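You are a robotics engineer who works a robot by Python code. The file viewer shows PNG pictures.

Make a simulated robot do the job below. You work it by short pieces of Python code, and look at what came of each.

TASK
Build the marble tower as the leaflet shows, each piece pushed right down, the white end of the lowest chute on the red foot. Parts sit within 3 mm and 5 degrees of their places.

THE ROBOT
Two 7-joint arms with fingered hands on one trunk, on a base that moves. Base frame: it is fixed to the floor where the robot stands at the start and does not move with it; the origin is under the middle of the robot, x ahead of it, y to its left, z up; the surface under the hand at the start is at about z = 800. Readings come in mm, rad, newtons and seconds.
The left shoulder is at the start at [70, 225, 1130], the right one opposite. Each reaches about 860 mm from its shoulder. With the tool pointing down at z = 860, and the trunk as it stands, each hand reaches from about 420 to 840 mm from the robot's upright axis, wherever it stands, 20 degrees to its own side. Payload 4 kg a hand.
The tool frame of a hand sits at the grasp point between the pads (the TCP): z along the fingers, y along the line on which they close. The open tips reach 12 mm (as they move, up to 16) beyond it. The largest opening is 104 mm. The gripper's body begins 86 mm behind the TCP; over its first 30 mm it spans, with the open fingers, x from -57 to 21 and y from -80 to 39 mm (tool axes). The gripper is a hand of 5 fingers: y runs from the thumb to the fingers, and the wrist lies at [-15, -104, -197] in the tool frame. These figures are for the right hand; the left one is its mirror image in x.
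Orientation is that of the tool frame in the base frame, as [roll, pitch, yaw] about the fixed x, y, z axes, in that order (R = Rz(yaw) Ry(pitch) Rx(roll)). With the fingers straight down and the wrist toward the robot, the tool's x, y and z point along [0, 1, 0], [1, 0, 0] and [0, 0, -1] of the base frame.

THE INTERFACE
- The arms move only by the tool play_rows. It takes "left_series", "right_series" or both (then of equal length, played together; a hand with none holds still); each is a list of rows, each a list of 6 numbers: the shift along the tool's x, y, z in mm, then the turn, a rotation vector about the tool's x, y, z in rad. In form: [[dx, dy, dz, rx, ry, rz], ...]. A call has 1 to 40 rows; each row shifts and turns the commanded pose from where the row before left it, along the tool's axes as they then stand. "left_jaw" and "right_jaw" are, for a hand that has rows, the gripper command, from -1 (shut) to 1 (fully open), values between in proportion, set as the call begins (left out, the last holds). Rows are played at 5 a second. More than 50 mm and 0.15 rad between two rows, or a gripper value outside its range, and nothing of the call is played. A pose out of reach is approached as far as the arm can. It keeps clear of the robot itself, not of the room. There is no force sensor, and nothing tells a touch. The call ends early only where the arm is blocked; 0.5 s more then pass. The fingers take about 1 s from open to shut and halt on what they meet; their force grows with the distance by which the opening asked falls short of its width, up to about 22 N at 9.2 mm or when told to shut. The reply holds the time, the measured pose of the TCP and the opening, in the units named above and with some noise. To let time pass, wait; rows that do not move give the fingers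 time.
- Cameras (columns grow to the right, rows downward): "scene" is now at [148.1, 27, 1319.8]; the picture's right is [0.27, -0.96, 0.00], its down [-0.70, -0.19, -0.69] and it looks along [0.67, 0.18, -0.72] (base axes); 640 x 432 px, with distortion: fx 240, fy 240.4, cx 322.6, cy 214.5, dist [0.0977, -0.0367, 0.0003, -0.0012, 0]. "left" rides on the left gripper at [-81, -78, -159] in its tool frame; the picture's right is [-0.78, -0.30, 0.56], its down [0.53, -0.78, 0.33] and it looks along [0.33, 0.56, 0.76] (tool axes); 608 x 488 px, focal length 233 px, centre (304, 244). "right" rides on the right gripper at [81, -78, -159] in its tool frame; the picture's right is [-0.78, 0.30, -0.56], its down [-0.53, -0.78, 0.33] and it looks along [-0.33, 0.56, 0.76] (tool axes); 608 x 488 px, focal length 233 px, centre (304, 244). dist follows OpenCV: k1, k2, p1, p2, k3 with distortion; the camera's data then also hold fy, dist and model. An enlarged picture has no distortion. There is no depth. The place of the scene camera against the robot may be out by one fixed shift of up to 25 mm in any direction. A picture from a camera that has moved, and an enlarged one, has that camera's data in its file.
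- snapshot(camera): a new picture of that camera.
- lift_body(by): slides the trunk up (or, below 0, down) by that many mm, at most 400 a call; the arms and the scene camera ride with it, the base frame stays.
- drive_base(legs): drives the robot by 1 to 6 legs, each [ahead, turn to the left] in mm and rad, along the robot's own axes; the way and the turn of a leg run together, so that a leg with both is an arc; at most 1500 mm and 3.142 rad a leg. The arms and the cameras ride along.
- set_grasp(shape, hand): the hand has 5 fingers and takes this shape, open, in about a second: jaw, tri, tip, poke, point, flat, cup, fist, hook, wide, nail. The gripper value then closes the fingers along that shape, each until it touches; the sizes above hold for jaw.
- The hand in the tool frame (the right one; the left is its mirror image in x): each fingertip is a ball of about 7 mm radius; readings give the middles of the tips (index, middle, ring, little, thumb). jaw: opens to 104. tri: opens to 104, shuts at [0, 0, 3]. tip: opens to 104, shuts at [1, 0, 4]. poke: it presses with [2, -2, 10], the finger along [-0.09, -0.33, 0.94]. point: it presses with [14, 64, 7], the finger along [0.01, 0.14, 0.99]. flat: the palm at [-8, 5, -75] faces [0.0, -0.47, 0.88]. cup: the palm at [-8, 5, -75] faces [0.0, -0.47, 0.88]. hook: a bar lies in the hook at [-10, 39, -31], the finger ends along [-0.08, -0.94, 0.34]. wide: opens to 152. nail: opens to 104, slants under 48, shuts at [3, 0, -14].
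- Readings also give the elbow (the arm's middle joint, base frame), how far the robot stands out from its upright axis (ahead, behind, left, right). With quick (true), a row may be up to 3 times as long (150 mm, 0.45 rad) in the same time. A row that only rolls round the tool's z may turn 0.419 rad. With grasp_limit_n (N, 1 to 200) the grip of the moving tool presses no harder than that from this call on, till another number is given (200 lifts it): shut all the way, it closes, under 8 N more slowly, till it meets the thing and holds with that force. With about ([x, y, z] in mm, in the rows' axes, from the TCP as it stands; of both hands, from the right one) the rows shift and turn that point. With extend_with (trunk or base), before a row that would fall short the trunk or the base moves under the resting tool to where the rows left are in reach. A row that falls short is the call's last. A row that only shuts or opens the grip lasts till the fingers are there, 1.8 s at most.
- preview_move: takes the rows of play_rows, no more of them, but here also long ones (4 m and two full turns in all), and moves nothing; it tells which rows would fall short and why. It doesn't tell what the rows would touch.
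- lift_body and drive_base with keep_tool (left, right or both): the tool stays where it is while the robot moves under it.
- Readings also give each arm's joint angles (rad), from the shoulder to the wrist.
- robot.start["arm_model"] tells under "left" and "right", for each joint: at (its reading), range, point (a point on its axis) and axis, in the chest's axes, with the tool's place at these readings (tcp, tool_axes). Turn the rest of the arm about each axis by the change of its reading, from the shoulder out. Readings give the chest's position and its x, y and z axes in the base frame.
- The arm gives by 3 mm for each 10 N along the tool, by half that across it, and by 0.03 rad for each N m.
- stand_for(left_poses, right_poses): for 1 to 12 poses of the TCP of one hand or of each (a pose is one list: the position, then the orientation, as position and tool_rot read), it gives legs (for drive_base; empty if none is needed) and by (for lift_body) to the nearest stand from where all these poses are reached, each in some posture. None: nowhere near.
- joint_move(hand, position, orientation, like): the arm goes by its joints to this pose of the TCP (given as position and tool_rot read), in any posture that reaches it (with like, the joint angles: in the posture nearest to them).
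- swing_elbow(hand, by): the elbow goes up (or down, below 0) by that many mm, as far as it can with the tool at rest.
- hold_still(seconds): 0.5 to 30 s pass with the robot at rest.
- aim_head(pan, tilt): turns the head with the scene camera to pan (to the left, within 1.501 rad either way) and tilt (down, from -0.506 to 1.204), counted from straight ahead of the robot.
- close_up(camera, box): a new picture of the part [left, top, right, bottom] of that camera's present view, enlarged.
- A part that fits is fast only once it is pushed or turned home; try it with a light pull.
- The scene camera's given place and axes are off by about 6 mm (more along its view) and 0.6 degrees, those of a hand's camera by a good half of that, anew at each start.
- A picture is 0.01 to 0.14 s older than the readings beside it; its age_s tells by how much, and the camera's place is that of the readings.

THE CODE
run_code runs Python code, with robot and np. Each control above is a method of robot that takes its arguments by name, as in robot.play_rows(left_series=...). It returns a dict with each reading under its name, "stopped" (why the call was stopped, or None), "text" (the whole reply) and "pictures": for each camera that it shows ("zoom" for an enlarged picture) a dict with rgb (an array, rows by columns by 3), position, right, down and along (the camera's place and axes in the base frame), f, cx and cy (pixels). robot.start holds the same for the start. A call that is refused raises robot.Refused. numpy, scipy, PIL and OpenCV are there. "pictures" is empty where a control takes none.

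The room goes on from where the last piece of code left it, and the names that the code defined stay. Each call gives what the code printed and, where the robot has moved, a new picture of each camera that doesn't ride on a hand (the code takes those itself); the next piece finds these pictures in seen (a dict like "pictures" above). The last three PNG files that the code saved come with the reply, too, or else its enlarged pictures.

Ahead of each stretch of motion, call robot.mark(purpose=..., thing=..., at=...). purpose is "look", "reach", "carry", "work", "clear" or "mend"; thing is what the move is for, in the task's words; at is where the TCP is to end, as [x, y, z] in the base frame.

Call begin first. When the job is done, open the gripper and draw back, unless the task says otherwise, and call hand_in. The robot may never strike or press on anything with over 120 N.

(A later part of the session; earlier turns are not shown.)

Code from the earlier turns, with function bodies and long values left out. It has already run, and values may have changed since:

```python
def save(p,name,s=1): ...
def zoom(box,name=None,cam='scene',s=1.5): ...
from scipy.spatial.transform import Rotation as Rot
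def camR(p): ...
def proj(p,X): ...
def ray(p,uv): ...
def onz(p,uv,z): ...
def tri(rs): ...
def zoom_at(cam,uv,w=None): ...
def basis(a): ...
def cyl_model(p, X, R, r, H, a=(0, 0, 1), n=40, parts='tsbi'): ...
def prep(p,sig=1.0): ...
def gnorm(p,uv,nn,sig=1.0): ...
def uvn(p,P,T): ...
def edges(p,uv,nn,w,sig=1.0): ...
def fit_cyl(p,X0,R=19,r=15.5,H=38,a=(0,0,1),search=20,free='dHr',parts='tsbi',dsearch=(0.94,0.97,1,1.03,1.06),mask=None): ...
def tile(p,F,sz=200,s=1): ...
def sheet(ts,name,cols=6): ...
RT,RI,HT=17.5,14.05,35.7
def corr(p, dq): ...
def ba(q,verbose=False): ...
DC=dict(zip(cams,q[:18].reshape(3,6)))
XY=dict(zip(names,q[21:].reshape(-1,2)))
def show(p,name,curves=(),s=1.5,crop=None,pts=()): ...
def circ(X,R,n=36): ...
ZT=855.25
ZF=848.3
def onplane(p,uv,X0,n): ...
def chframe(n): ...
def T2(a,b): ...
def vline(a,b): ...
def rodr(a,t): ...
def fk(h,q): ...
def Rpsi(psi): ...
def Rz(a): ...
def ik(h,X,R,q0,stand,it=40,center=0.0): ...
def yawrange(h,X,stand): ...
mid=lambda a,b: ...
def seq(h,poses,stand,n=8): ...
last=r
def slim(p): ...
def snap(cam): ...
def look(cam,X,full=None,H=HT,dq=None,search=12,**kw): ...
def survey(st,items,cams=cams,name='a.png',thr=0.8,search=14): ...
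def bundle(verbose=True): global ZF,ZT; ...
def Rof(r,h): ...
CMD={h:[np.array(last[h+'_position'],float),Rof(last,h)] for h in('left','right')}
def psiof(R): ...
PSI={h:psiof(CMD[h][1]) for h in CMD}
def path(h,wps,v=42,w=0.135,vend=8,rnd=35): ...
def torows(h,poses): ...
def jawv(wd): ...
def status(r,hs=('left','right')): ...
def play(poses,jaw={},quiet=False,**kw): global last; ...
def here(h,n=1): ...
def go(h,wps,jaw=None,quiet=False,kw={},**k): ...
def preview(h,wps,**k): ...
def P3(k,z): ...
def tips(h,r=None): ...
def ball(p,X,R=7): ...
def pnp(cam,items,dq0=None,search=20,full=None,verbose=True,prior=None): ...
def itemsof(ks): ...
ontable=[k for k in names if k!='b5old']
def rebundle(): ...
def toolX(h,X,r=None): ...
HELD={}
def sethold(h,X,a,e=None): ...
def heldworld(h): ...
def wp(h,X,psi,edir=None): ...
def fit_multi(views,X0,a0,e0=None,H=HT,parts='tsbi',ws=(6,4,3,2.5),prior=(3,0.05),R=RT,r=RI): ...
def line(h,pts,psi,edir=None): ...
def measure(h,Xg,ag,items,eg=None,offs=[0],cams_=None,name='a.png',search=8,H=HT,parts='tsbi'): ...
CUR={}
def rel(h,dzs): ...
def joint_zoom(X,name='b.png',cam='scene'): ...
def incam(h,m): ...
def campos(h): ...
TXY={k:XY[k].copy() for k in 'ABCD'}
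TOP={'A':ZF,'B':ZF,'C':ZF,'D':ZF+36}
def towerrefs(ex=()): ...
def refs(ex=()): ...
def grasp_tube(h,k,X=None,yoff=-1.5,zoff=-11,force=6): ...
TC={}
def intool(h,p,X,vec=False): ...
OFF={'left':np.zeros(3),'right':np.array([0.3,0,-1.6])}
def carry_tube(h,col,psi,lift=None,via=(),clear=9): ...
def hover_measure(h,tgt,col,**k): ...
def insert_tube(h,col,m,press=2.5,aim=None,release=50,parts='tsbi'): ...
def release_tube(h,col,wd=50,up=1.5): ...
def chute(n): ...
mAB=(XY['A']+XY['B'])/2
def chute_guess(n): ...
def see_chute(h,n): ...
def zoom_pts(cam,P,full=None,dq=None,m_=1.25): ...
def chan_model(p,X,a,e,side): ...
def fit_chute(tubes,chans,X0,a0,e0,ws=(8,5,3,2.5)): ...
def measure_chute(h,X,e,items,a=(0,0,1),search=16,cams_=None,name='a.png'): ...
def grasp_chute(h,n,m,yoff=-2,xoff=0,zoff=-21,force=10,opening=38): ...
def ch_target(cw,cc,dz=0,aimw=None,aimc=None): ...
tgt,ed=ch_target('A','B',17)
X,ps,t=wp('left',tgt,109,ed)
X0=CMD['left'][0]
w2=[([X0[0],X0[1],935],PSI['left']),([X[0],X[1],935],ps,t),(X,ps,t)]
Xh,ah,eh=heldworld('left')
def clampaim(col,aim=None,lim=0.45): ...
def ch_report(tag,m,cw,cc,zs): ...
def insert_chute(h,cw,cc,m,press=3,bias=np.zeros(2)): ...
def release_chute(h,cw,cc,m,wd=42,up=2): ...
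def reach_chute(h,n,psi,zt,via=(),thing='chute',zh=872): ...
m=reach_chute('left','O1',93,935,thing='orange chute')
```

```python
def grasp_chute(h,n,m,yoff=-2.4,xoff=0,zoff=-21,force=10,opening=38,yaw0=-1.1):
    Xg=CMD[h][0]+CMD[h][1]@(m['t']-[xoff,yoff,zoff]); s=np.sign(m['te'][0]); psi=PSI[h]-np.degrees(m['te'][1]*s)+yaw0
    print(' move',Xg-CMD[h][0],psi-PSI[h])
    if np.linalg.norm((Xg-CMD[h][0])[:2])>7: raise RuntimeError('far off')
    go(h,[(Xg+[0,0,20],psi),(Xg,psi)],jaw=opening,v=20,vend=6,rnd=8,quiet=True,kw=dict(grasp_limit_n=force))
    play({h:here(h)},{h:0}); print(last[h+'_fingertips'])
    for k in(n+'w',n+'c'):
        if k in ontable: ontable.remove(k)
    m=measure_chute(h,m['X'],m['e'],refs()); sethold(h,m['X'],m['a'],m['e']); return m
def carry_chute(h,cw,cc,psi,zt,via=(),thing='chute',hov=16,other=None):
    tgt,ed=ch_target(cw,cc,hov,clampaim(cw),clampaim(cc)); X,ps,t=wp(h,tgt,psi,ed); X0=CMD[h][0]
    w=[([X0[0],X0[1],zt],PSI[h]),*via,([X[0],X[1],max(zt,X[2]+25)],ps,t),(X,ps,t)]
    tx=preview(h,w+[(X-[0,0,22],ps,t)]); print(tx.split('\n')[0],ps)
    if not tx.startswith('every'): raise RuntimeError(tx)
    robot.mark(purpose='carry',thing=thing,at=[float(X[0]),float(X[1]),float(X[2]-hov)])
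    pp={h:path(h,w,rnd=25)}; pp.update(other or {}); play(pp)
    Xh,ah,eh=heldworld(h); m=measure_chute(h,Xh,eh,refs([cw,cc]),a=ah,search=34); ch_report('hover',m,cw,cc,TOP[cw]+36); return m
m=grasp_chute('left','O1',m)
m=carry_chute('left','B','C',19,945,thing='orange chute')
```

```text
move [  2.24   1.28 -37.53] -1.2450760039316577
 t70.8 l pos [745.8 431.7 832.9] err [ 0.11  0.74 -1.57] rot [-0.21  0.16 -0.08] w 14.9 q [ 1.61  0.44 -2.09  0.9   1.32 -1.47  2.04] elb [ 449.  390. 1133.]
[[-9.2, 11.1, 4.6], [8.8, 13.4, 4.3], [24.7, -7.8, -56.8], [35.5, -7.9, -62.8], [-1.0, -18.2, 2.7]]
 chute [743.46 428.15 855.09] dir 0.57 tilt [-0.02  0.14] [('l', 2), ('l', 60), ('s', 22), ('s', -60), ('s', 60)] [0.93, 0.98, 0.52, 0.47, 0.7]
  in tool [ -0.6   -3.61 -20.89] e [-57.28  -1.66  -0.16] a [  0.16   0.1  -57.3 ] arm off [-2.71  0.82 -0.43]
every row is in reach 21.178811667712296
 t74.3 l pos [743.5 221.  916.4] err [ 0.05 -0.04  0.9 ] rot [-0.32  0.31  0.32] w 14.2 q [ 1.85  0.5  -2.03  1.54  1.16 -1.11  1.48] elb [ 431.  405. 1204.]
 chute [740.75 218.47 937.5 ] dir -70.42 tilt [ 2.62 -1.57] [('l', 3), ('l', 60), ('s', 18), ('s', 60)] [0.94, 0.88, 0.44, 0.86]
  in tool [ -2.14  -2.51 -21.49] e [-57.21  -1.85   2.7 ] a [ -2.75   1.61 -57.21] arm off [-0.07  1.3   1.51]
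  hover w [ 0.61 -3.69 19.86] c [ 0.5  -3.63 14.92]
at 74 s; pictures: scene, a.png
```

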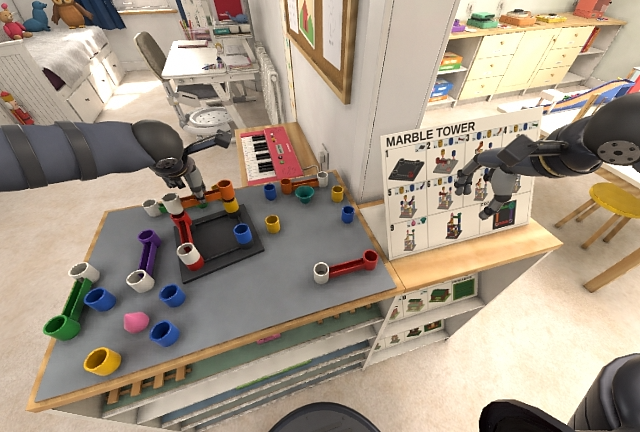

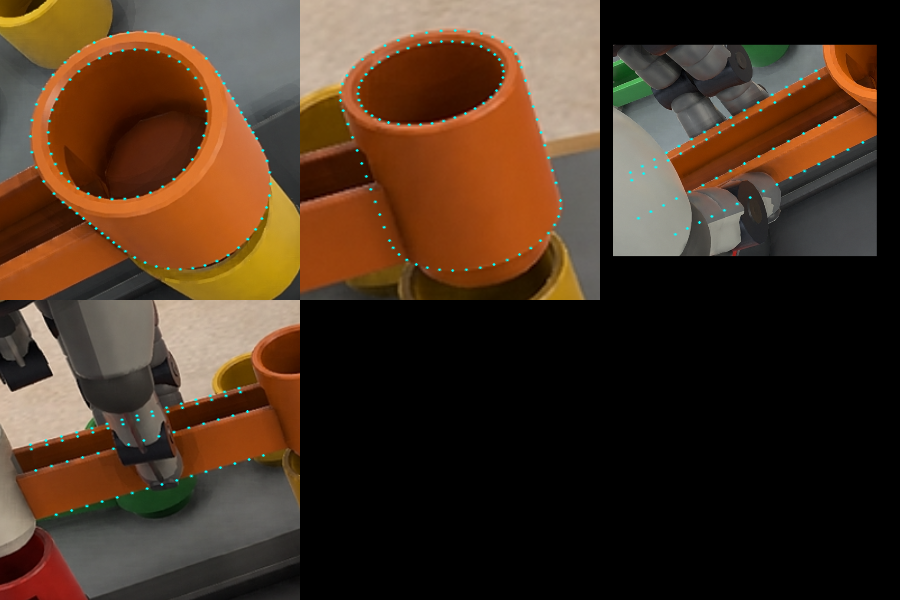

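```python
def hedge(h,m,chute=True,dead=0.45,adead=0.35):
    """update the held pose, but leave out what is within the arm's own play"""
    Xp,ap,ep=heldworld(h); d=m['X']-Xp; n=np.linalg.norm(d[:2]); d[:2]*=max(0,n-dead)/(n+1e-9)
    a=m['a'] if np.degrees(np.linalg.norm(m['a']-ap))>adead else ap; e=None
    if chute:
        e=m['e'] if abs(np.degrees(np.cross(ep,m['e'])[2]))>0.25 else ep; e=e-a*(a@e); e/=np.linalg.norm(e)
    sethold(h,Xp+d,a,e)
def insert_chute(h,cw,cc,m,press=3,bias=np.zeros(2)):
    zs=TOP[cw]+36; T,ed=ch_target(cw,cc,0,clampaim(cw,XY[cw]+bias),clampaim(cc,XY[cc]+bias)); z0=m['X'][2]-zs
    hedge(h,m); ln=lambda dzs: line(h,[T+[0,0,dz] for dz in dzs],PSI[h],ed)
    play({h:ln(((z0+13)/2,12,10.5))},quiet=True)
    Xh,ah,eh=heldworld(h); m=measure_chute(h,Xh,eh,refs([cw,cc])); ch_report('at 10.5',m,cw,cc,zs); hedge(h,m)
    if np.linalg.norm((m['X']-T)[:2])>2.5: raise RuntimeError('off')
    play({h:ln((9,6.5,4,2.5))},quiet=True)
    Xh,ah,eh=heldworld(h); m=measure_chute(h,Xh,eh,refs([cw,cc])); ch_report('at 2.5',m,cw,cc,zs)
    if max(abs(m['w'][2]-zs-2.5),abs(m['c'][2]-zs-2.5))>2.2: raise RuntimeError('not sliding in')
    hedge(h,m,adead=0.8)
    play({h:ln((1,-1,-press))},quiet=True)
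    m=measure_chute(h,T,eh,refs([cw,cc])); ch_report('pressed',m,cw,cc,zs)
    if max(abs(m['w'][2]-zs),abs(m['c'][2]-zs))>1: raise RuntimeError('not seated')
    return m
def columns(cams_=('scene',),name='b.png'):
    """offset of each column's top piece from its place"""
    ts=[]
    for k in 'ABCD':
        out=[]
        for c in cams_:
            f=look(c,np.r_[TXY[k],TOP[k]],dq=CUR[c],free='',search=8)
            if f is not None and f['inl']>0.6:
                xy=onz(f['p'],f['uv'],TOP[k])[:2]; out.append((f['inl'],xy)); ts.append(tile(f['p'],f,200)); print('  ',k,c[0],'L%d'%round((TOP[k]-ZF)/36),xy-XY[k],round(f['inl'],2))
        if out: TXY[k]=max(out,key=lambda o:o[0])[1]
    if ts: sheet(ts,name,4)
robot.mark(purpose='work',thing='orange chute',at=[740,222,897])
m=insert_chute('left','B','C',m)
robot.mark(purpose='clear',thing='orange chute',at=[740,222,965])
m=release_chute('left','B','C',m); columns()
```

```text
chute [740.23 220.87 930.28] dir -70.52 tilt [-0.06 -0.26] [('l', 2), ('l', 60), ('s', 19), ('s', -60), ('s', 60)] [0.93, 0.83, 0.83, 0.44, 0.81]
  in tool [ -2.15  -2.34 -21.35] e [-57.2   -1.98   2.67] a [ -2.73   1.76 -57.21] arm off [-0.73 -0.4   0.53]
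  at 10.5 w [ 0.18 -1.2  10.41] c [-0.09 -1.31  9.93]
 chute [739.85 222.53 922.43] dir -70.28 tilt [-0.08 -0.47] [('l', 2), ('l', 60), ('s', 19), ('s', -60), ('s', 60)] [0.95, 0.86, 0.86, 0.46, 0.82]
  in tool [ -2.12  -2.45 -21.36] e [-57.21  -1.84   2.72] a [ -2.77   1.61 -57.21] arm off [-0.44  0.01  0.24]
  at 2.5 w [-0.45  0.37  2.76] c [-0.24  0.43  1.88]
 chute [739.73 223.22 920.26] dir -70.75 tilt [-0.02 -0.16] [('l', 2), ('l', 60), ('s', 18), ('s', -60), ('s', 60)] [0.93, 0.86, 0.83, 0.47, 0.84]
  in tool [ -2.13  -2.39 -21.94] e [-57.22  -1.79   2.52] a [ -2.58   1.94 -57.21] arm off [-1.45  0.9   2.68]
  pressed w [-0.1   1.23  0.31] c [-0.82  0.96 -0.  ]
 chute [740.07 223.56 920.02] dir -70.98 tilt [-0.1   0.01] [('l', 2), ('l', 60), ('s', 19), ('s', -60), ('s', 60)] [0.91, 0.9, 0.81, 0.5, 0.78]
  in tool [ -2.02  -2.21 -22.04] e [-57.22  -1.98   2.34] a [ -2.41   1.8  -57.22] arm off [-1.    1.26  0.55]
  released w [ 0.46  1.65 -0.13] c [-0.7   1.22 -0.04]
   A s L1 [-0.19  0.59] 0.98
   B s L2 [0.28 1.48] 0.88
   C s L2 [-0.82  1.06] 0.83
   D s L1 [-0.82 -0.43] 0.98
at 79 s; pictures: scene, a.png, b.png
```

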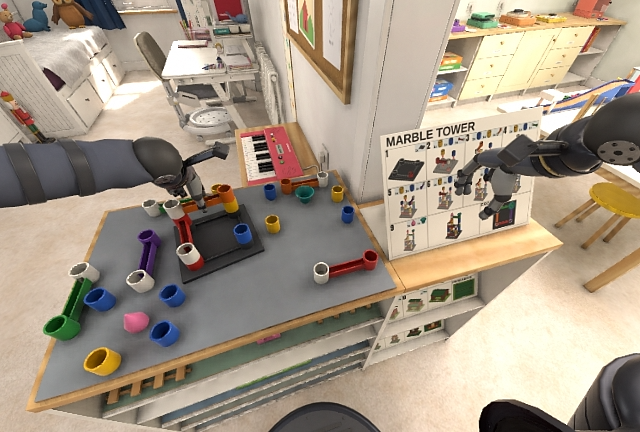

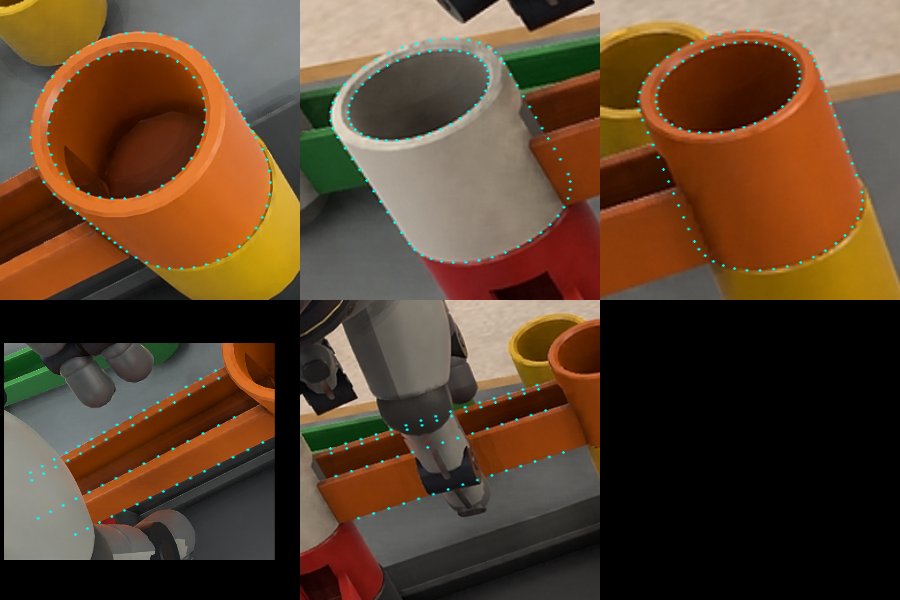

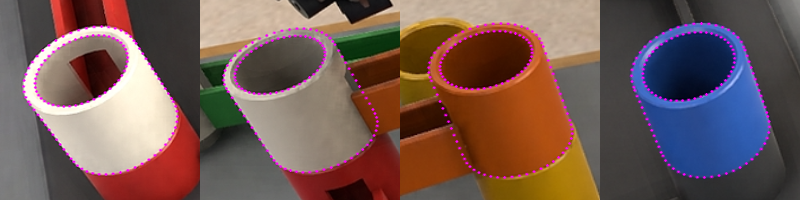

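```python
INH={'left':np.array([0,-2.0,-11]),'right':np.array([0.5,-2.3,-11])}
def reach_tube(h,k,psi,zt,via=(),thing='tube',zh=882,other=None,delay=0,jaw=None,rise=True):
    X0=CMD[h][0]; w=([([X0[0],X0[1],zt],PSI[h])] if rise else [])+[*via,(P3(k,zt),psi),(P3(k,zh),psi)]
    t=preview(h,w+[(P3(k,844),psi)]); print(t.split('\n')[0])
    if not t.startswith('every'): raise RuntimeError(t)
    robot.mark(purpose='reach',thing=thing,at=[*map(float,XY[k]),844])
    pp={h:here(h,delay)+path(h,w,rnd=30)}; pp.update(other or {}); play(pp,{} if jaw is None else {h:jaw})
def grasp_tube(h,k,force=4,opening=50):
    f=look(h,P3(k,ZT),search=24)
    if f is None or f['inl']<0.7: raise RuntimeError('tube not where expected %s'%(f and f['inl']))
    d=intool(h,f['p'],f['X'])-INH[h]; Xg=CMD[h][0]+CMD[h][1]@d
    print(' tube at',f['X'],'map',XY[k],'move',Xg-CMD[h][0],f['inl'])
    if np.hypot(*d[:2])>6: raise RuntimeError('far off')
    go(h,[(Xg+[0,0,22],PSI[h]),(Xg,PSI[h])],jaw=opening,v=20,vend=6,rnd=8,quiet=True)
    play({h:here(h)},{h:0},grasp_limit_n=force)
    f=look(h,f['X'],free='da',search=24)
    HELD[h]=dict(X=intool(h,f['p'],f['X']),a=intool(h,f['p'],f['a'],True),e=None); print(' in hand',HELD[h]['X'],HELD[h]['a'][:2]*57.3,f['inl'],last[h+'_fingertips'])
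    if f['inl']<0.6: sheet([tile(f['p'],f,400)],'g.png',1); raise RuntimeError('grasp unclear')
    if k in ontable: ontable.remove(k)
    OFF[h]=f['X']-heldworld(h)[0]
    return f
reach_tube('left','y2',0,965,thing='yellow tube')
f=grasp_tube('left','y2')
```

```text
every row is in reach
 t81.1 l pos [849.1 215.7 882.6] err [-1.01 -0.2   0.6 ] rot [-0.17  0.09  0.07] w 44.2 q [ 1.64  0.31 -1.92  0.92  1.44 -0.8   0.67] elb [ 468.  352. 1143.]
 tube at [849.64 215.88 854.18] map [850.11 215.9 ] move [  3.16  -0.44 -37.67] 0.895
 t83.8 l pos [854.2 216.6 843.6] err [ 0.93  1.14 -0.73] rot [-0.17  0.09  0.07] w 28.9 q [ 1.56  0.28 -1.92  0.85  1.42 -0.74  0.65] elb [ 469.  343. 1117.]
 in hand [ -2.08   1.05 -11.84] [-1.57  5.39] 0.9 [[-8.1, 21.3, 4.6], [8.4, 21.8, 4.1], [24.9, -7.3, -56.2], [36.3, -8.0, -62.5], [0.7, -22.8, 2.8]]
at 84 s; pictures: scene, 2153_zoom.png, 2157_zoom.png
```

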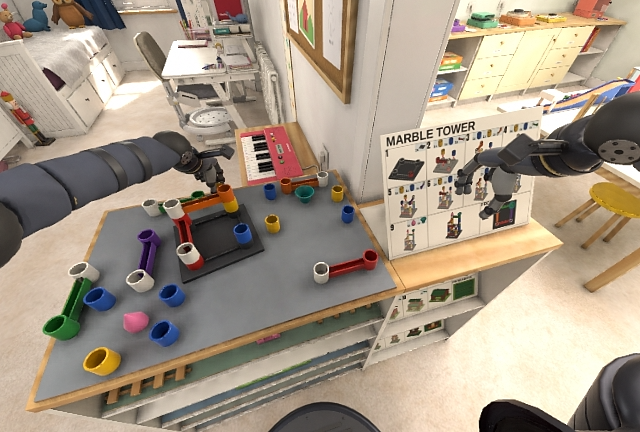

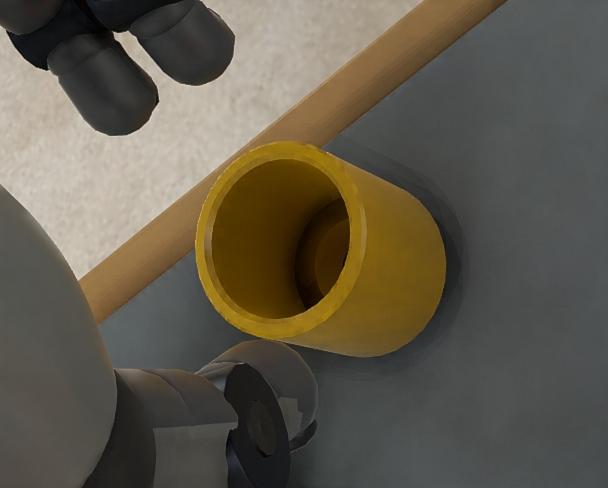

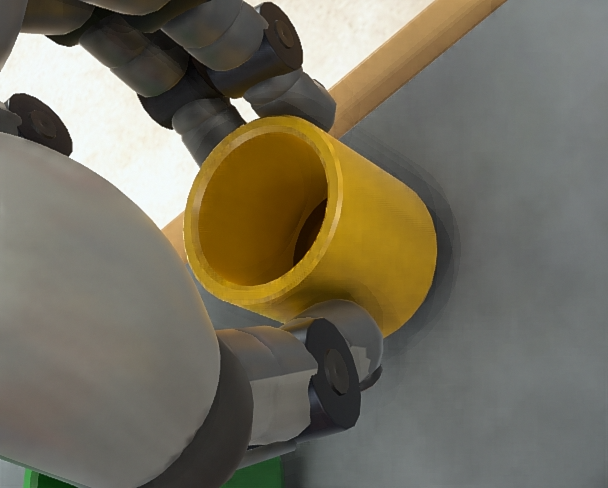

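```python
INH={'left':np.array([-0.3,-1.0,-11]),'right':np.array([0.3,-1.3,-11])}
def carry_tube(h,col,psi,zt,via=(),thing='tube',hov=16,other=None,H=HT,parts='tsbi'):
    tgt=np.r_[clampaim(col,lim=0.8),TOP[col]+36+hov]; X,ps,t=wp(h,tgt-np.r_[0.5*OFF[h][:2],OFF[h][2]*0.5],psi); X0=CMD[h][0]
    w=[([X0[0],X0[1],zt],PSI[h]),*via,([X[0],X[1],max(zt,X[2]+25)],ps,t),(X,ps,t)]
    tx=preview(h,w+[(X-[0,0,22],ps,t)]); print(tx.split('\n')[0])
    if not tx.startswith('every'): raise RuntimeError(tx)
    robot.mark(purpose='carry',thing=thing,at=[float(X[0]),float(X[1]),float(X[2]-hov)])
    pp={h:path(h,w,rnd=25)}; pp.update(other or {}); play(pp)
    return hover(h,col,tgt)
def hover(h,col,tgt):
    # the held tube is found first in the hand camera, where its place is known
    p=corr(snap(h),DC[h]); Rt=camR(p)@TC[h][1].T; Xg=p['position']+Rt@(HELD[h]['X']-TC[h][0]); ag=Rt@HELD[h]['a']
    f=look(h,Xg,a=ag,free='da',search=24)
    m=measure(h,f['X'],f['a'],refs([col]),search=14); print(' hover off',m['X']-tgt); return m
def insert_tube(h,col,m,press=1.8,bias=np.zeros(2)):
    zs=TOP[col]+36; psi=PSI[h]; z0=m['X'][2]-zs; xy=clampaim(col,XY[col]+bias,0.8); pt=lambda dz: np.r_[xy,zs+dz]
    hedge(h,m,False)
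    play({h:line(h,[pt(dz) for dz in ((z0+11)/2,11,9,6.5,4,2.2)],psi)},quiet=True)
    m=measure(h,pt(2.2),[0,0,1],refs([col]),search=16); print(' at 2.2: is %.2f'%(m['X'][2]-zs),m['X'][:2]-xy)
    if m['X'][2]-zs>4.5 or np.linalg.norm(m['X'][:2]-xy)>2.6: raise RuntimeError('not sliding in')
    hedge(h,m,False,dead=0.3,adead=0.8)
    play({h:line(h,[pt(dz) for dz in (0.7,-press)],psi)},quiet=True)
    m=measure(h,pt(0),[0,0,1],refs([col]),search=10); print(' pressed: is %.2f'%(m['X'][2]-zs),m['X'][:2]-XY[col])
    if abs(m['X'][2]-zs)>0.9: raise RuntimeError('not seated')
    return m
def release_tube(h,col,wd=50,up=1.0):
    zs=TOP[col]+36
    play({h:rel(h,[0,up,up])},{h:wd},quiet=True)
    m=measure(h,np.r_[TXY[col],zs],[0,0,1],refs([col]),search=14); print(' released: is %.2f'%(m['X'][2]-zs),m['X'][:2]-XY[col])
    TOP[col]=zs; TXY[col]=m['X'][:2]; return m
m=carry_tube('left','A',-5,975,thing='yellow tube')
```

```text
every row is in reach
 t86.8 l pos [606.6 238.4 923.1] err [-0.8  -0.96 -0.69] rot [-0.07  0.22 -0.13] w 28.2 q [ 1.9   0.99 -2.02  2.18  0.91 -0.96  1.28] elb [ 317.  519. 1186.]
 meas [604.36 237.5  935.58] tilt [-0.77  0.94]  [('l', 0, 8, 0.88), ('s', 0, 17, 0.86)]
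 hover off [-2.66 -0.79 -0.53]
at 87 s; pictures: scene, a.png
```

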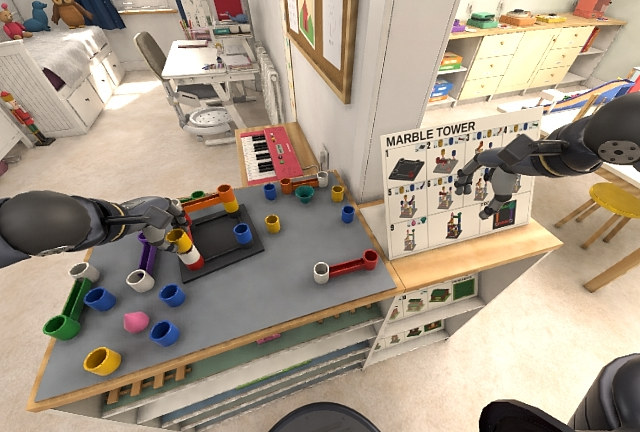

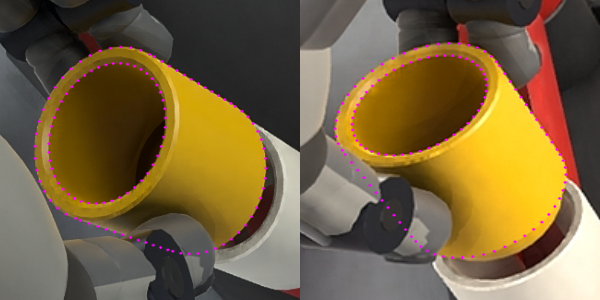

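```python
robot.mark(purpose='work',thing='yellow tube',at=[*map(float,XY['A']),907])
m=insert_tube('left','A',m)
robot.mark(purpose='clear',thing='yellow tube',at=[*map(float,XY['A']),970])
m=release_tube('left','A'); columns()
```

```text
meas [607.7  239.63 923.07] tilt [-0.01  0.67]  [('l', 0, 8, 0.89), ('s', 0, 17, 0.87)]
 at 2.2: is 2.96 [0.68 1.34]
 meas [607.96 238.   920.02] tilt [-0.21 -0.23]  [('l', 0, 8, 0.87), ('s', 0, 17, 0.85)]
 pressed: is -0.09 [ 0.94 -0.29]
 meas [607.3  237.72 920.22] tilt [-0.21 -0.2 ]  [('l', 0, 7, 0.96), ('s', 0, 17, 0.94)]
 released: is 0.11 [ 0.28 -0.57]
   A s L2 [ 0.41 -0.5 ] 0.94
   C s L2 [-0.83  1.04] 0.86
   D s L1 [-0.81 -0.48] 0.99
at 91 s; pictures: scene, a.png, b.png
```

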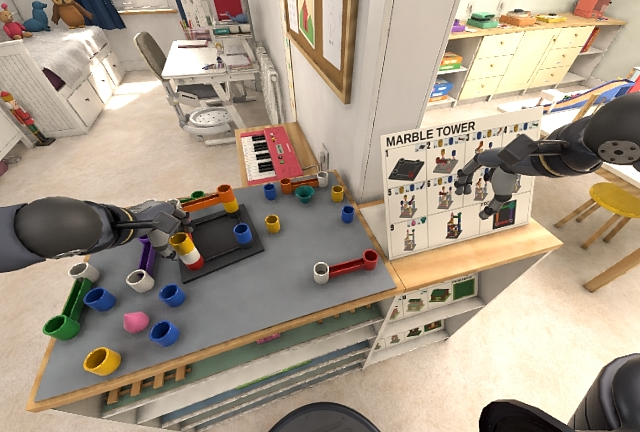

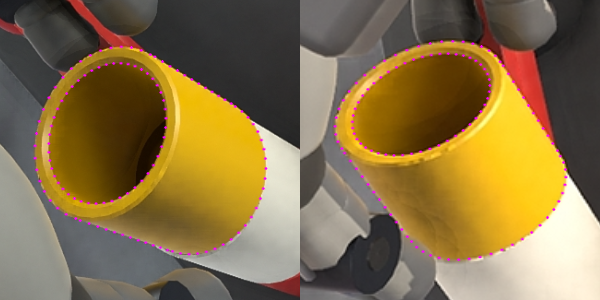

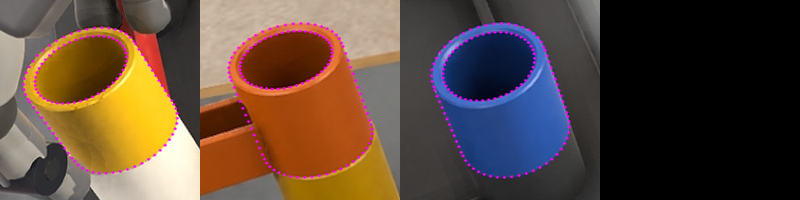

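```python
X0=CMD['left'][0]; wl=[([X0[0],X0[1],960],PSI['left']),(P3('b2',955),22),(P3('b2',882),25)]
print(preview('left',wl+[(P3('b2',844),25)]).split('\n')[0])
reach_tube('right','b4',20,945,via=[([565,-100,985],10)],thing='blue tube',rise=False,other={'left':path('left',wl,rnd=25)})
f=grasp_tube('right','b4')
```

```text
every row is in reach
every row is in reach
 t94.8 r pos [828.2  63.7 882.3] err [0.14 0.22 0.3 ] rot [ 0.07 -0.19 -0.22] w 51.5 q [ 1.33  0.16 -1.26  1.   -2.27  1.11 -2.53] elb [ 524. -213. 1058.]
 t94.8 l pos [526.1 261.7 884.1] err [0.57 0.04 2.1 ] rot [-0.09  0.06 -0.01] w 50.9 q [ 1.87  0.93 -2.11  2.39  0.84 -1.42  1.92] elb [ 335.  510. 1183.]
 tube at [828.29  63.03 855.49] map [828.06  63.48] move [  1.48   0.75 -36.15] 0.925
 t97.4 r pos [829.   63.6 846.1] err [-0.54 -0.63  0.25] rot [ 0.07 -0.19 -0.22] w 30.8 q [ 1.29  0.15 -1.29  0.96 -2.29  1.04 -2.53] elb [ 520. -212. 1041.]
 in hand [  1.01  -2.7  -11.65] [-0.15 -0.46] 0.88 [[9.0, 22.3, 3.8], [-9.0, 21.6, 3.9], [-25.1, -7.2, -56.5], [-35.6, -8.0, -63.0], [-0.4, -22.8, 2.8]]
at 97 s; pictures: scene, 2334_zoom.png, 2338_zoom.png
```

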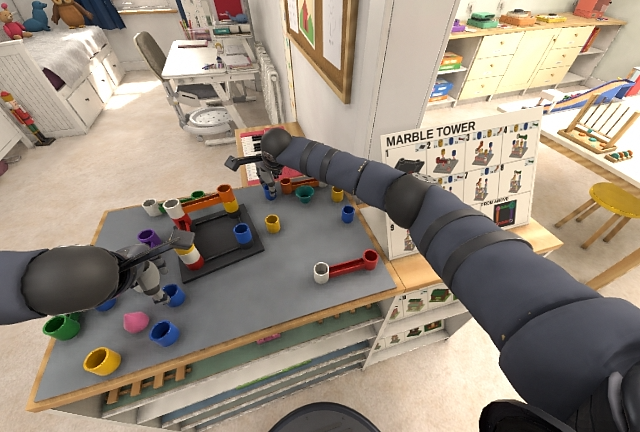

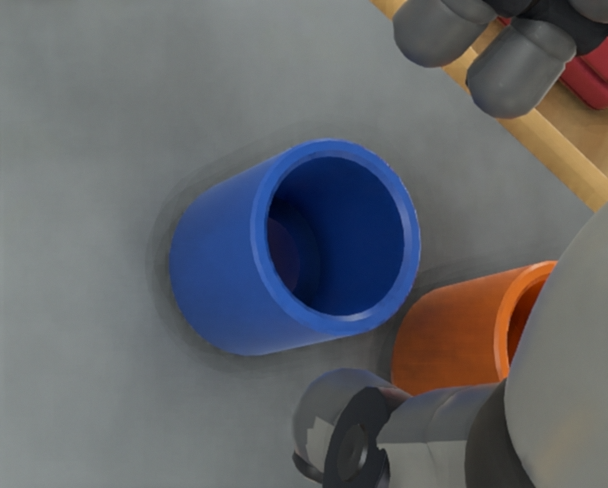

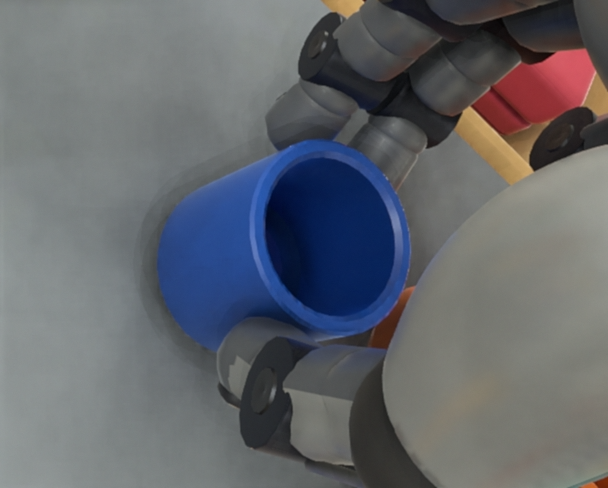

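```python
robot.mark(purpose='reach',thing='blue tube',at=[*map(float,XY['b2']),844])
f=grasp_tube('left','b2')
X0=CMD['left'][0]; wl=[([X0[0],X0[1]+5,960],20),([620,375,990],0)]
print(preview('left',wl).split('\n')[0])
pl=path('left',wl,rnd=30)
m=carry_tube('right','D',30,945,thing='blue tube',other={'left':pl})
```

```text
tube at [525.6  259.5  856.12] map [525.53 261.66] move [  1.74  -0.19 -39.02] 0.965
 t100.6 l pos [527.9 260.9 844.8] err [ 0.63 -0.57  1.82] rot [-0.14  0.16 -0.01] w 27.6 q [ 1.78  0.9  -2.16  2.35  0.72 -1.39  1.98] elb [ 346.  506. 1165.]
 in hand [ -0.38  -0.95 -12.22] [ 0.15 -0.6 ] 0.845 [[-8.7, 20.2, 4.4], [8.2, 20.9, 3.4], [25.1, -7.5, -59.6], [35.4, -7.0, -65.2], [-0.2, -23.3, 3.8]]
every row is in reach
every row is in reach
 t103.1 r pos [648.3 125.1 923.6] err [-1.68 -0.71 -1.59] rot [ 0.29  0.14 -0.14] w 30.4 q [ 1.32  0.24 -1.3   1.69 -2.31  1.42 -2.2 ] elb [ 521. -240. 1057.]
 t103.1 l pos [620.2 375.3 990. ] err [0.2 0.3 0. ] rot [-0.17 -0.21  0.01] w 26.8 q [ 2.09  1.2  -2.01  1.94  1.35 -1.03  0.72] elb [ 252.  546. 1192.]
 meas [645.56 124.83 933.79] tilt [ 0.91 -0.13]  [('r', 0, 4, 0.86), ('s', 0, 13, 0.59)]
 hover off [-1.65 -0.39 -2.32]
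at 103 s; pictures: scene, a.png
```

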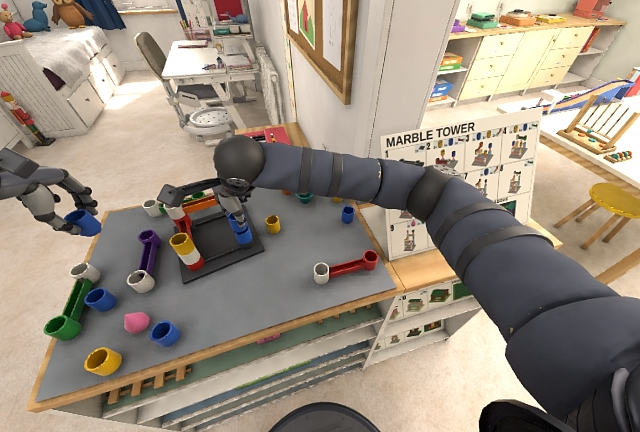

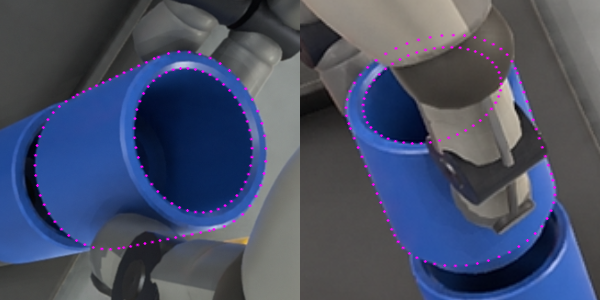

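```python
robot.mark(purpose='work',thing='blue tube',at=[*map(float,XY['D']),908])
m=insert_tube('right','D',m,bias=0.4*CMD['right'][1][:2,1])
robot.mark(purpose='clear',thing='blue tube',at=[*map(float,XY['D']),960])
m=release_tube('right','D'); columns()
```

```text
meas [648.34 124.44 922.35] tilt [ 0.12 -0.39]  [('r', 0, 3, 0.86), ('s', 0, 13, 0.59)]
 at 2.2: is 2.24 [ 1.13 -0.77]
 meas [647.71 126.01 919.82] tilt [ 0.03 -0.21]  [('r', 0, 3, 0.81), ('s', 0, 13, 0.57)]
 pressed: is -0.29 [0.38 0.72]
 meas [647.65 125.99 919.91] tilt [ 0.1  -0.25]  [('r', 0, 3, 0.88)]
 released: is -0.20 [0.31 0.7 ]
   A s L2 [ 0.41 -0.47] 0.98
at 108 s; pictures: scene, a.png, b.png
```

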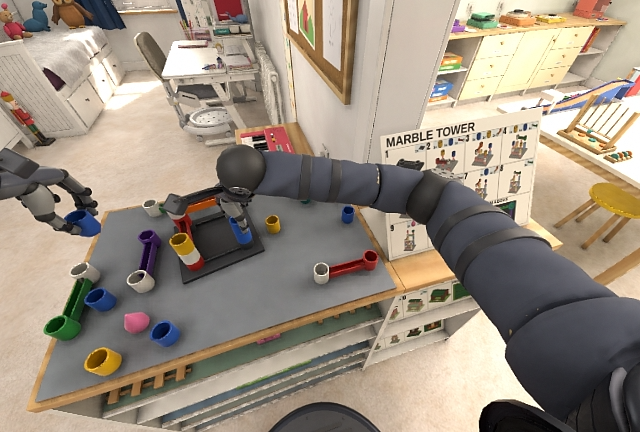

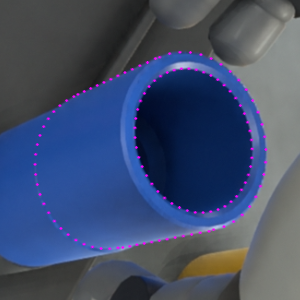

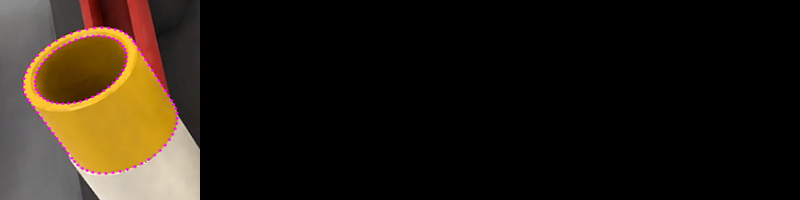

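```python
reach_tube('right','y4',33,955,thing='yellow tube')
f=grasp_tube('right','y4')
WAITR=(np.array([680,-75,950.]),20)
X0=CMD['right'][0]; wr=[([X0[0],X0[1]-3,910],30),WAITR]; print(preview('right',wr).split('\n')[0])
h='left'; col='B'
def carry_from(h,col,psi,thing,via=(),hov=16,other=None,delay=0):
    tgt=np.r_[clampaim(col,lim=0.8),TOP[col]+36+hov]; X,ps,t=wp(h,tgt-0.5*OFF[h],psi)
    w=[*via,([X[0],X[1],X[2]+28],ps,t),(X,ps,t)]
    tx=preview(h,w+[(X-[0,0,22],ps,t)]); print(tx.split('\n')[0])
    if not tx.startswith('every'): raise RuntimeError(tx)
    robot.mark(purpose='carry',thing=thing,at=[float(X[0]),float(X[1]),float(X[2]-hov)])
    pp={h:here(h,delay)+path(h,w,rnd=25)}; pp.update(other or {}); play(pp)
    return hover(h,col,tgt)
m=carry_from('left','B',0,'blue tube',other={'right':path('right',wr,rnd=25)},delay=2)
columns()
```

```text
every row is in reach
 t109.5 r pos [692.3  56.5 880.7] err [-0.57 -0.57 -1.3 ] rot [ 0.08 -0.12 -0.1 ] w 50.5 q [ 1.25  0.43 -1.3   1.67 -2.28  1.24 -2.4 ] elb [ 508. -301. 1034.]
 tube at [693.55  56.73 856.12] map [692.87  57.07] move [  1.92   0.62 -34.07] 0.965
 t112.4 r pos [694.7  58.5 846.5] err [-0.09  0.8  -1.43] rot [ 0.08 -0.12 -0.1 ] w 30.0 q [ 1.2   0.42 -1.33  1.64 -2.33  1.17 -2.4 ] elb [ 501. -298. 1020.]
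 in hand [  0.62  -3.62 -10.66] [-0.35 -1.48] 0.895 [[8.5, 19.5, 4.2], [-8.8, 19.4, 4.3], [-24.7, -7.1, -59.5], [-35.6, -8.0, -65.0], [-0.3, -23.8, 2.7]]
every row is in reach
every row is in reach
 t114.7 l pos [723.2 280.6 959.5] err [ 1.45  0.54 -0.53] rot [-0.26  0.24  0.13] w 26.3 q [ 1.94  0.76 -2.    1.63  1.34 -0.93  0.89] elb [ 370.  472. 1211.]
 t114.7 r pos [680.4 -74.7 949.6] err [ 0.4  0.3 -0.4] rot [-0.09  0.25 -0.11] w 29.6 q [ 1.3   0.76 -1.17  1.93 -2.16  1.41 -2.29] elb [ 467. -399. 1066.]
 meas [719.42 280.06 972.7 ] tilt [ 0.89 -0.75]  [('l', 0, 6, 0.81), ('s', 0, 16, 0.73)]
 hover off [-0.77  0.73  0.59]
   A s L2 [ 0.38 -0.44] 0.97
   B s L2 [0.42 1.57] 0.63
   C s L2 [-0.86  1.07] 0.87
   D s L2 [0.31 0.54] 0.95
at 115 s; pictures: scene, a.png, b.png
```

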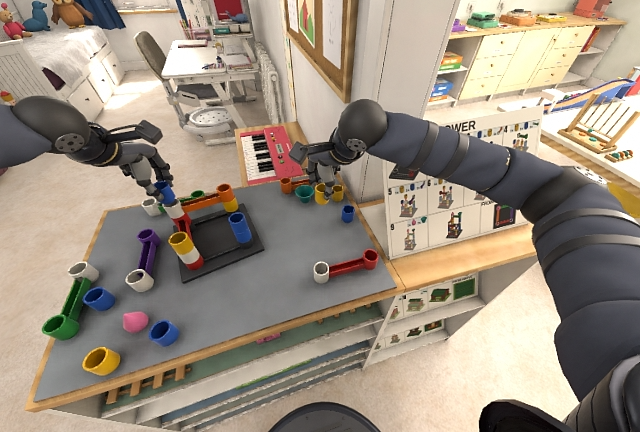

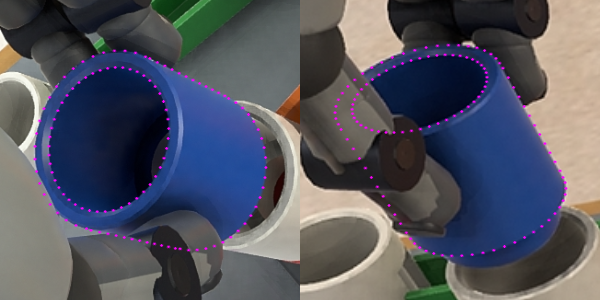

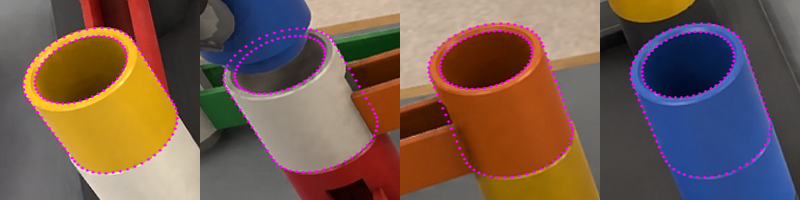

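```python
def obst(col,top): return np.vstack([circ(np.r_[XY[col],top-d],17.5,24) for d in (0,18,36)])
def ghost(h,Xg,Rg,P): return CMD[h][0]+((P-Xg)@Rg)@CMD[h][1].T
mG,dG=chute('G2'); Xg=np.r_[mG,834]+2.4*Rpsi(dG+90)[:,1]; Rg=Rpsi(dG+90)
print((np.r_[XY['B'],ZF+108]-Xg)@Rg)
z=corr(zoom([0,70,210,212]),DC['scene']); show(z,'a.png',[ghost('left',Xg,Rg,obst('B',ZF+108))],s=2)
zr=corr(snap('right'),DC['right']); show(zr,'b.png',[ghost('left',Xg,Rg,obst('B',ZF+108))],s=1.5)
```

```text
[ -31.76 -103.48 -122.11]
at 115 s; pictures: a.png, b.png
```

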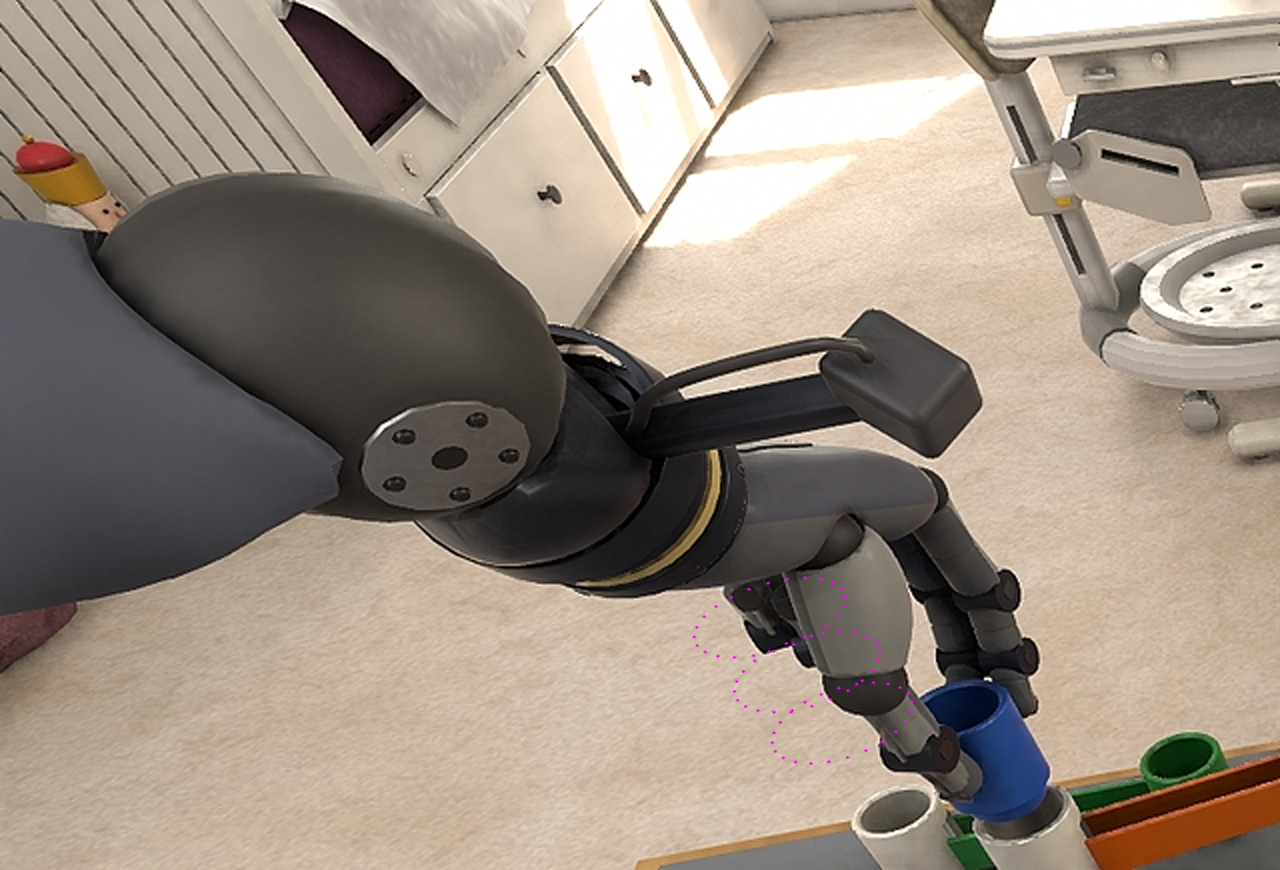

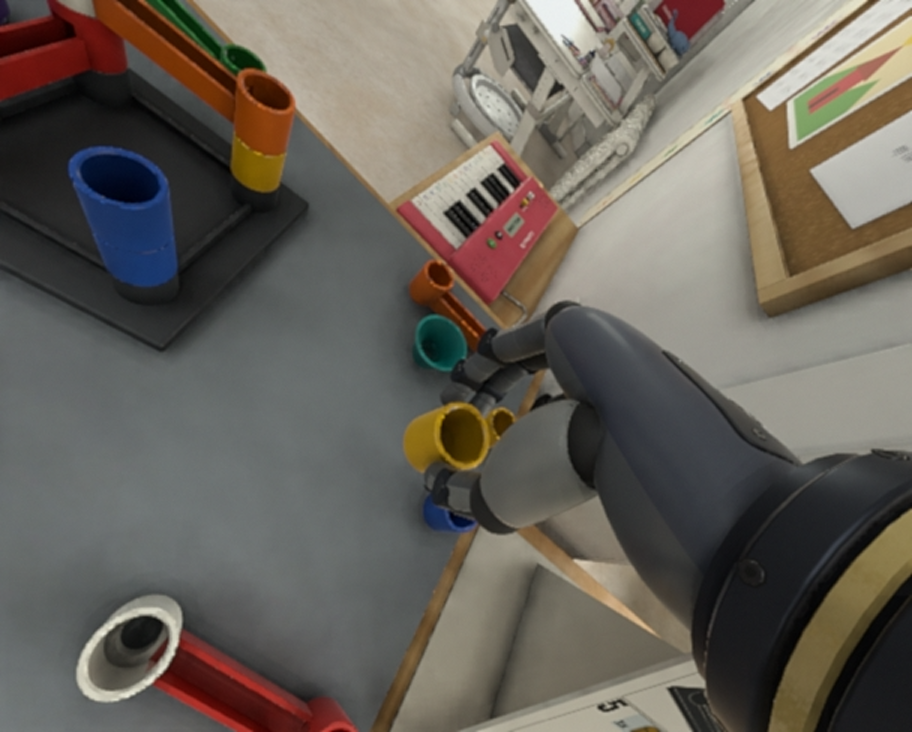

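```python
robot.mark(purpose='work',thing='blue tube',at=[*map(float,XY['B']),944])
m=insert_tube('left','B',m,bias=0.3*CMD['left'][1][:2,1])
robot.mark(purpose='clear',thing='blue tube',at=[*map(float,XY['B']),995])
m=release_tube('left','B'); columns()
```

```text
meas [720.37 279.79 957.2 ] tilt [-0.6  0.5]  [('l', 0, 6, 0.82), ('s', 0, 15, 0.64)]
 at 2.2: is 1.09 [-0.04  0.37]
 meas [719.57 279.55 956.03] tilt [-0.27 -0.2 ]  [('l', 0, 6, 0.82), ('s', 0, 15, 0.7)]
 pressed: is -0.08 [-0.48  0.91]
 meas [719.37 279.81 956.03] tilt [-0.23 -0.23]  [('l', 0, 5, 0.95), ('s', 0, 15, 0.76)]
 released: is -0.08 [-0.68  1.17]
   A s L2 [ 0.35 -0.45] 0.97
   B s L3 [-0.68  1.19] 0.76
   C s L2 [-0.88  1.15] 0.84
   D s L2 [0.29 0.54] 0.94
at 119 s; pictures: scene, a.png, b.png
```

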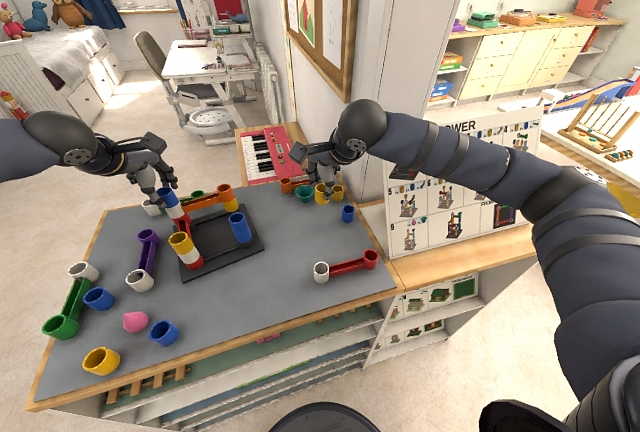

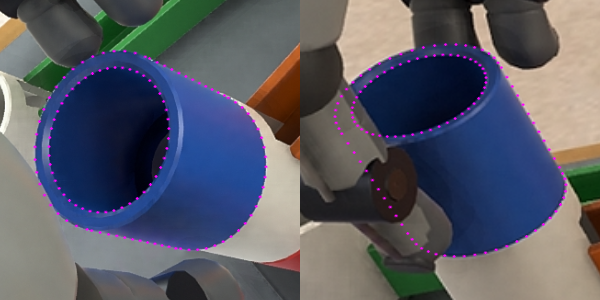

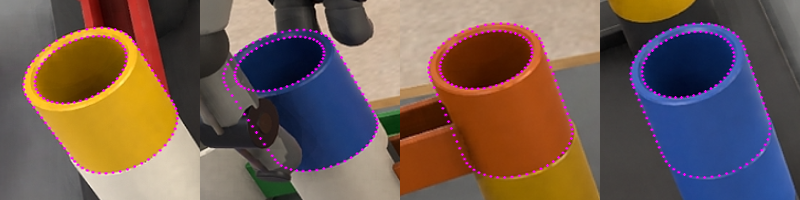

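```python
def curtilt(h): return Rot.from_matrix(CMD[h][1]@Rpsi(PSI[h]).T).as_rotvec()
def reach_chute(h,n,psi,zt,via=(),thing='chute',zh=872,tilt=np.zeros(3),other=None,rise=True,delay=0):
    mm,dd=chute(n); X0=CMD[h][0]; psi=dd+90+180*round((psi-dd-90)/180); mm=mm+2*Rpsi(psi)[:2,1]
    w=([([X0[0],X0[1],zt],PSI[h],curtilt(h))] if rise else [])+[*via,([*mm,zt],psi,tilt),([*mm,zh],psi,tilt)]
    t=preview(h,w+[([*mm,834],psi,tilt)]); print(t.split('\n')[0])
    if not t.startswith('every'): raise RuntimeError(t)
    robot.mark(purpose='reach',thing=thing,at=[*map(float,mm),834])
    pp={h:here(h,delay)+path(h,w,rnd=30)}; pp.update(other or {}); play(pp)
    X,e=chute_guess(n); m=measure_chute(h,X,e,refs([n+'w',n+'c']),search=20); print('  off map',m['X']-X,m['dir']-dd); return m
def grasp_chute(h,n,m,yoff=-2.4,xoff=0,force=10,opening=38):
    d=m['t']-24.5*m['ta']-[xoff,yoff,3.5]; Xg=CMD[h][0]+CMD[h][1]@d; s=np.sign(m['te'][0]); psi=PSI[h]-np.degrees(m['te'][1]*s); t=curtilt(h)
    print(' move',Xg-CMD[h][0],psi-PSI[h])
    if np.linalg.norm((Xg-CMD[h][0])[:2])>7+abs(xoff): raise RuntimeError('far off')
    go(h,[(Xg+[0,0,20],psi,t),(Xg,psi,t)],jaw=opening,v=20,vend=6,rnd=8,quiet=True,kw=dict(grasp_limit_n=force))
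    play({h:here(h)},{h:0}); print(last[h+'_fingertips'])
    for k in(n+'w',n+'c'):
        if k in ontable: ontable.remove(k)
    m=measure_chute(h,m['X'],m['e'],refs(),search=22); sethold(h,m['X'],m['a'],m['e']); return m
tG=np.radians(7)*np.cross([0,0,1],Rpsi(8.3)[:,0])
m=reach_chute('left','G2',8,995,thing='green chute',tilt=tG); z=zoom([100,110,280,232],'b.png',1.5)
```

```text
every row is in reach
 t121.0 l pos [818.3 325.  872.5] err [0.79 0.15 0.5 ] rot [0.1  0.17 0.23] w 50.3 q [ 1.66  0.6  -1.96  1.1   1.48 -0.7   0.72] elb [ 422.  433. 1144.]
 chute [816.9  325.48 853.98] dir -81.79 tilt [0.05 0.04] [('l', 0), ('l', 60), ('s', 16), ('s', -60), ('s', 60)] [0.66, 0.77, 0.65, 0.96, 0.3]
  in tool [ 1.39 -0.47 18.55] e [-56.87  -0.26   6.98] a [ -6.98  -0.26 -56.87] arm off [1.02 1.56 1.02]
  off map [ 1.37  0.92 -1.05] -0.030049845135167175
Traceback (most recent call last):
  File "code56", line 20, in <module>
    m=reach_chute('left','G2',8,995,thing='green chute',tilt=tG); z=zoom([100,110,280,232],'b.png',1.5)
                                                                    ~~~~^^^^^^^^^^^^^^^^^^^^^^^^^^^^^^^
  File "code3", line 2, in zoom
    r=robot.close_up(camera=cam,box=list(box)); p=r['pictures']['zoom']
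Refused: no such camera
at 121 s; pictures: scene, a.png
```

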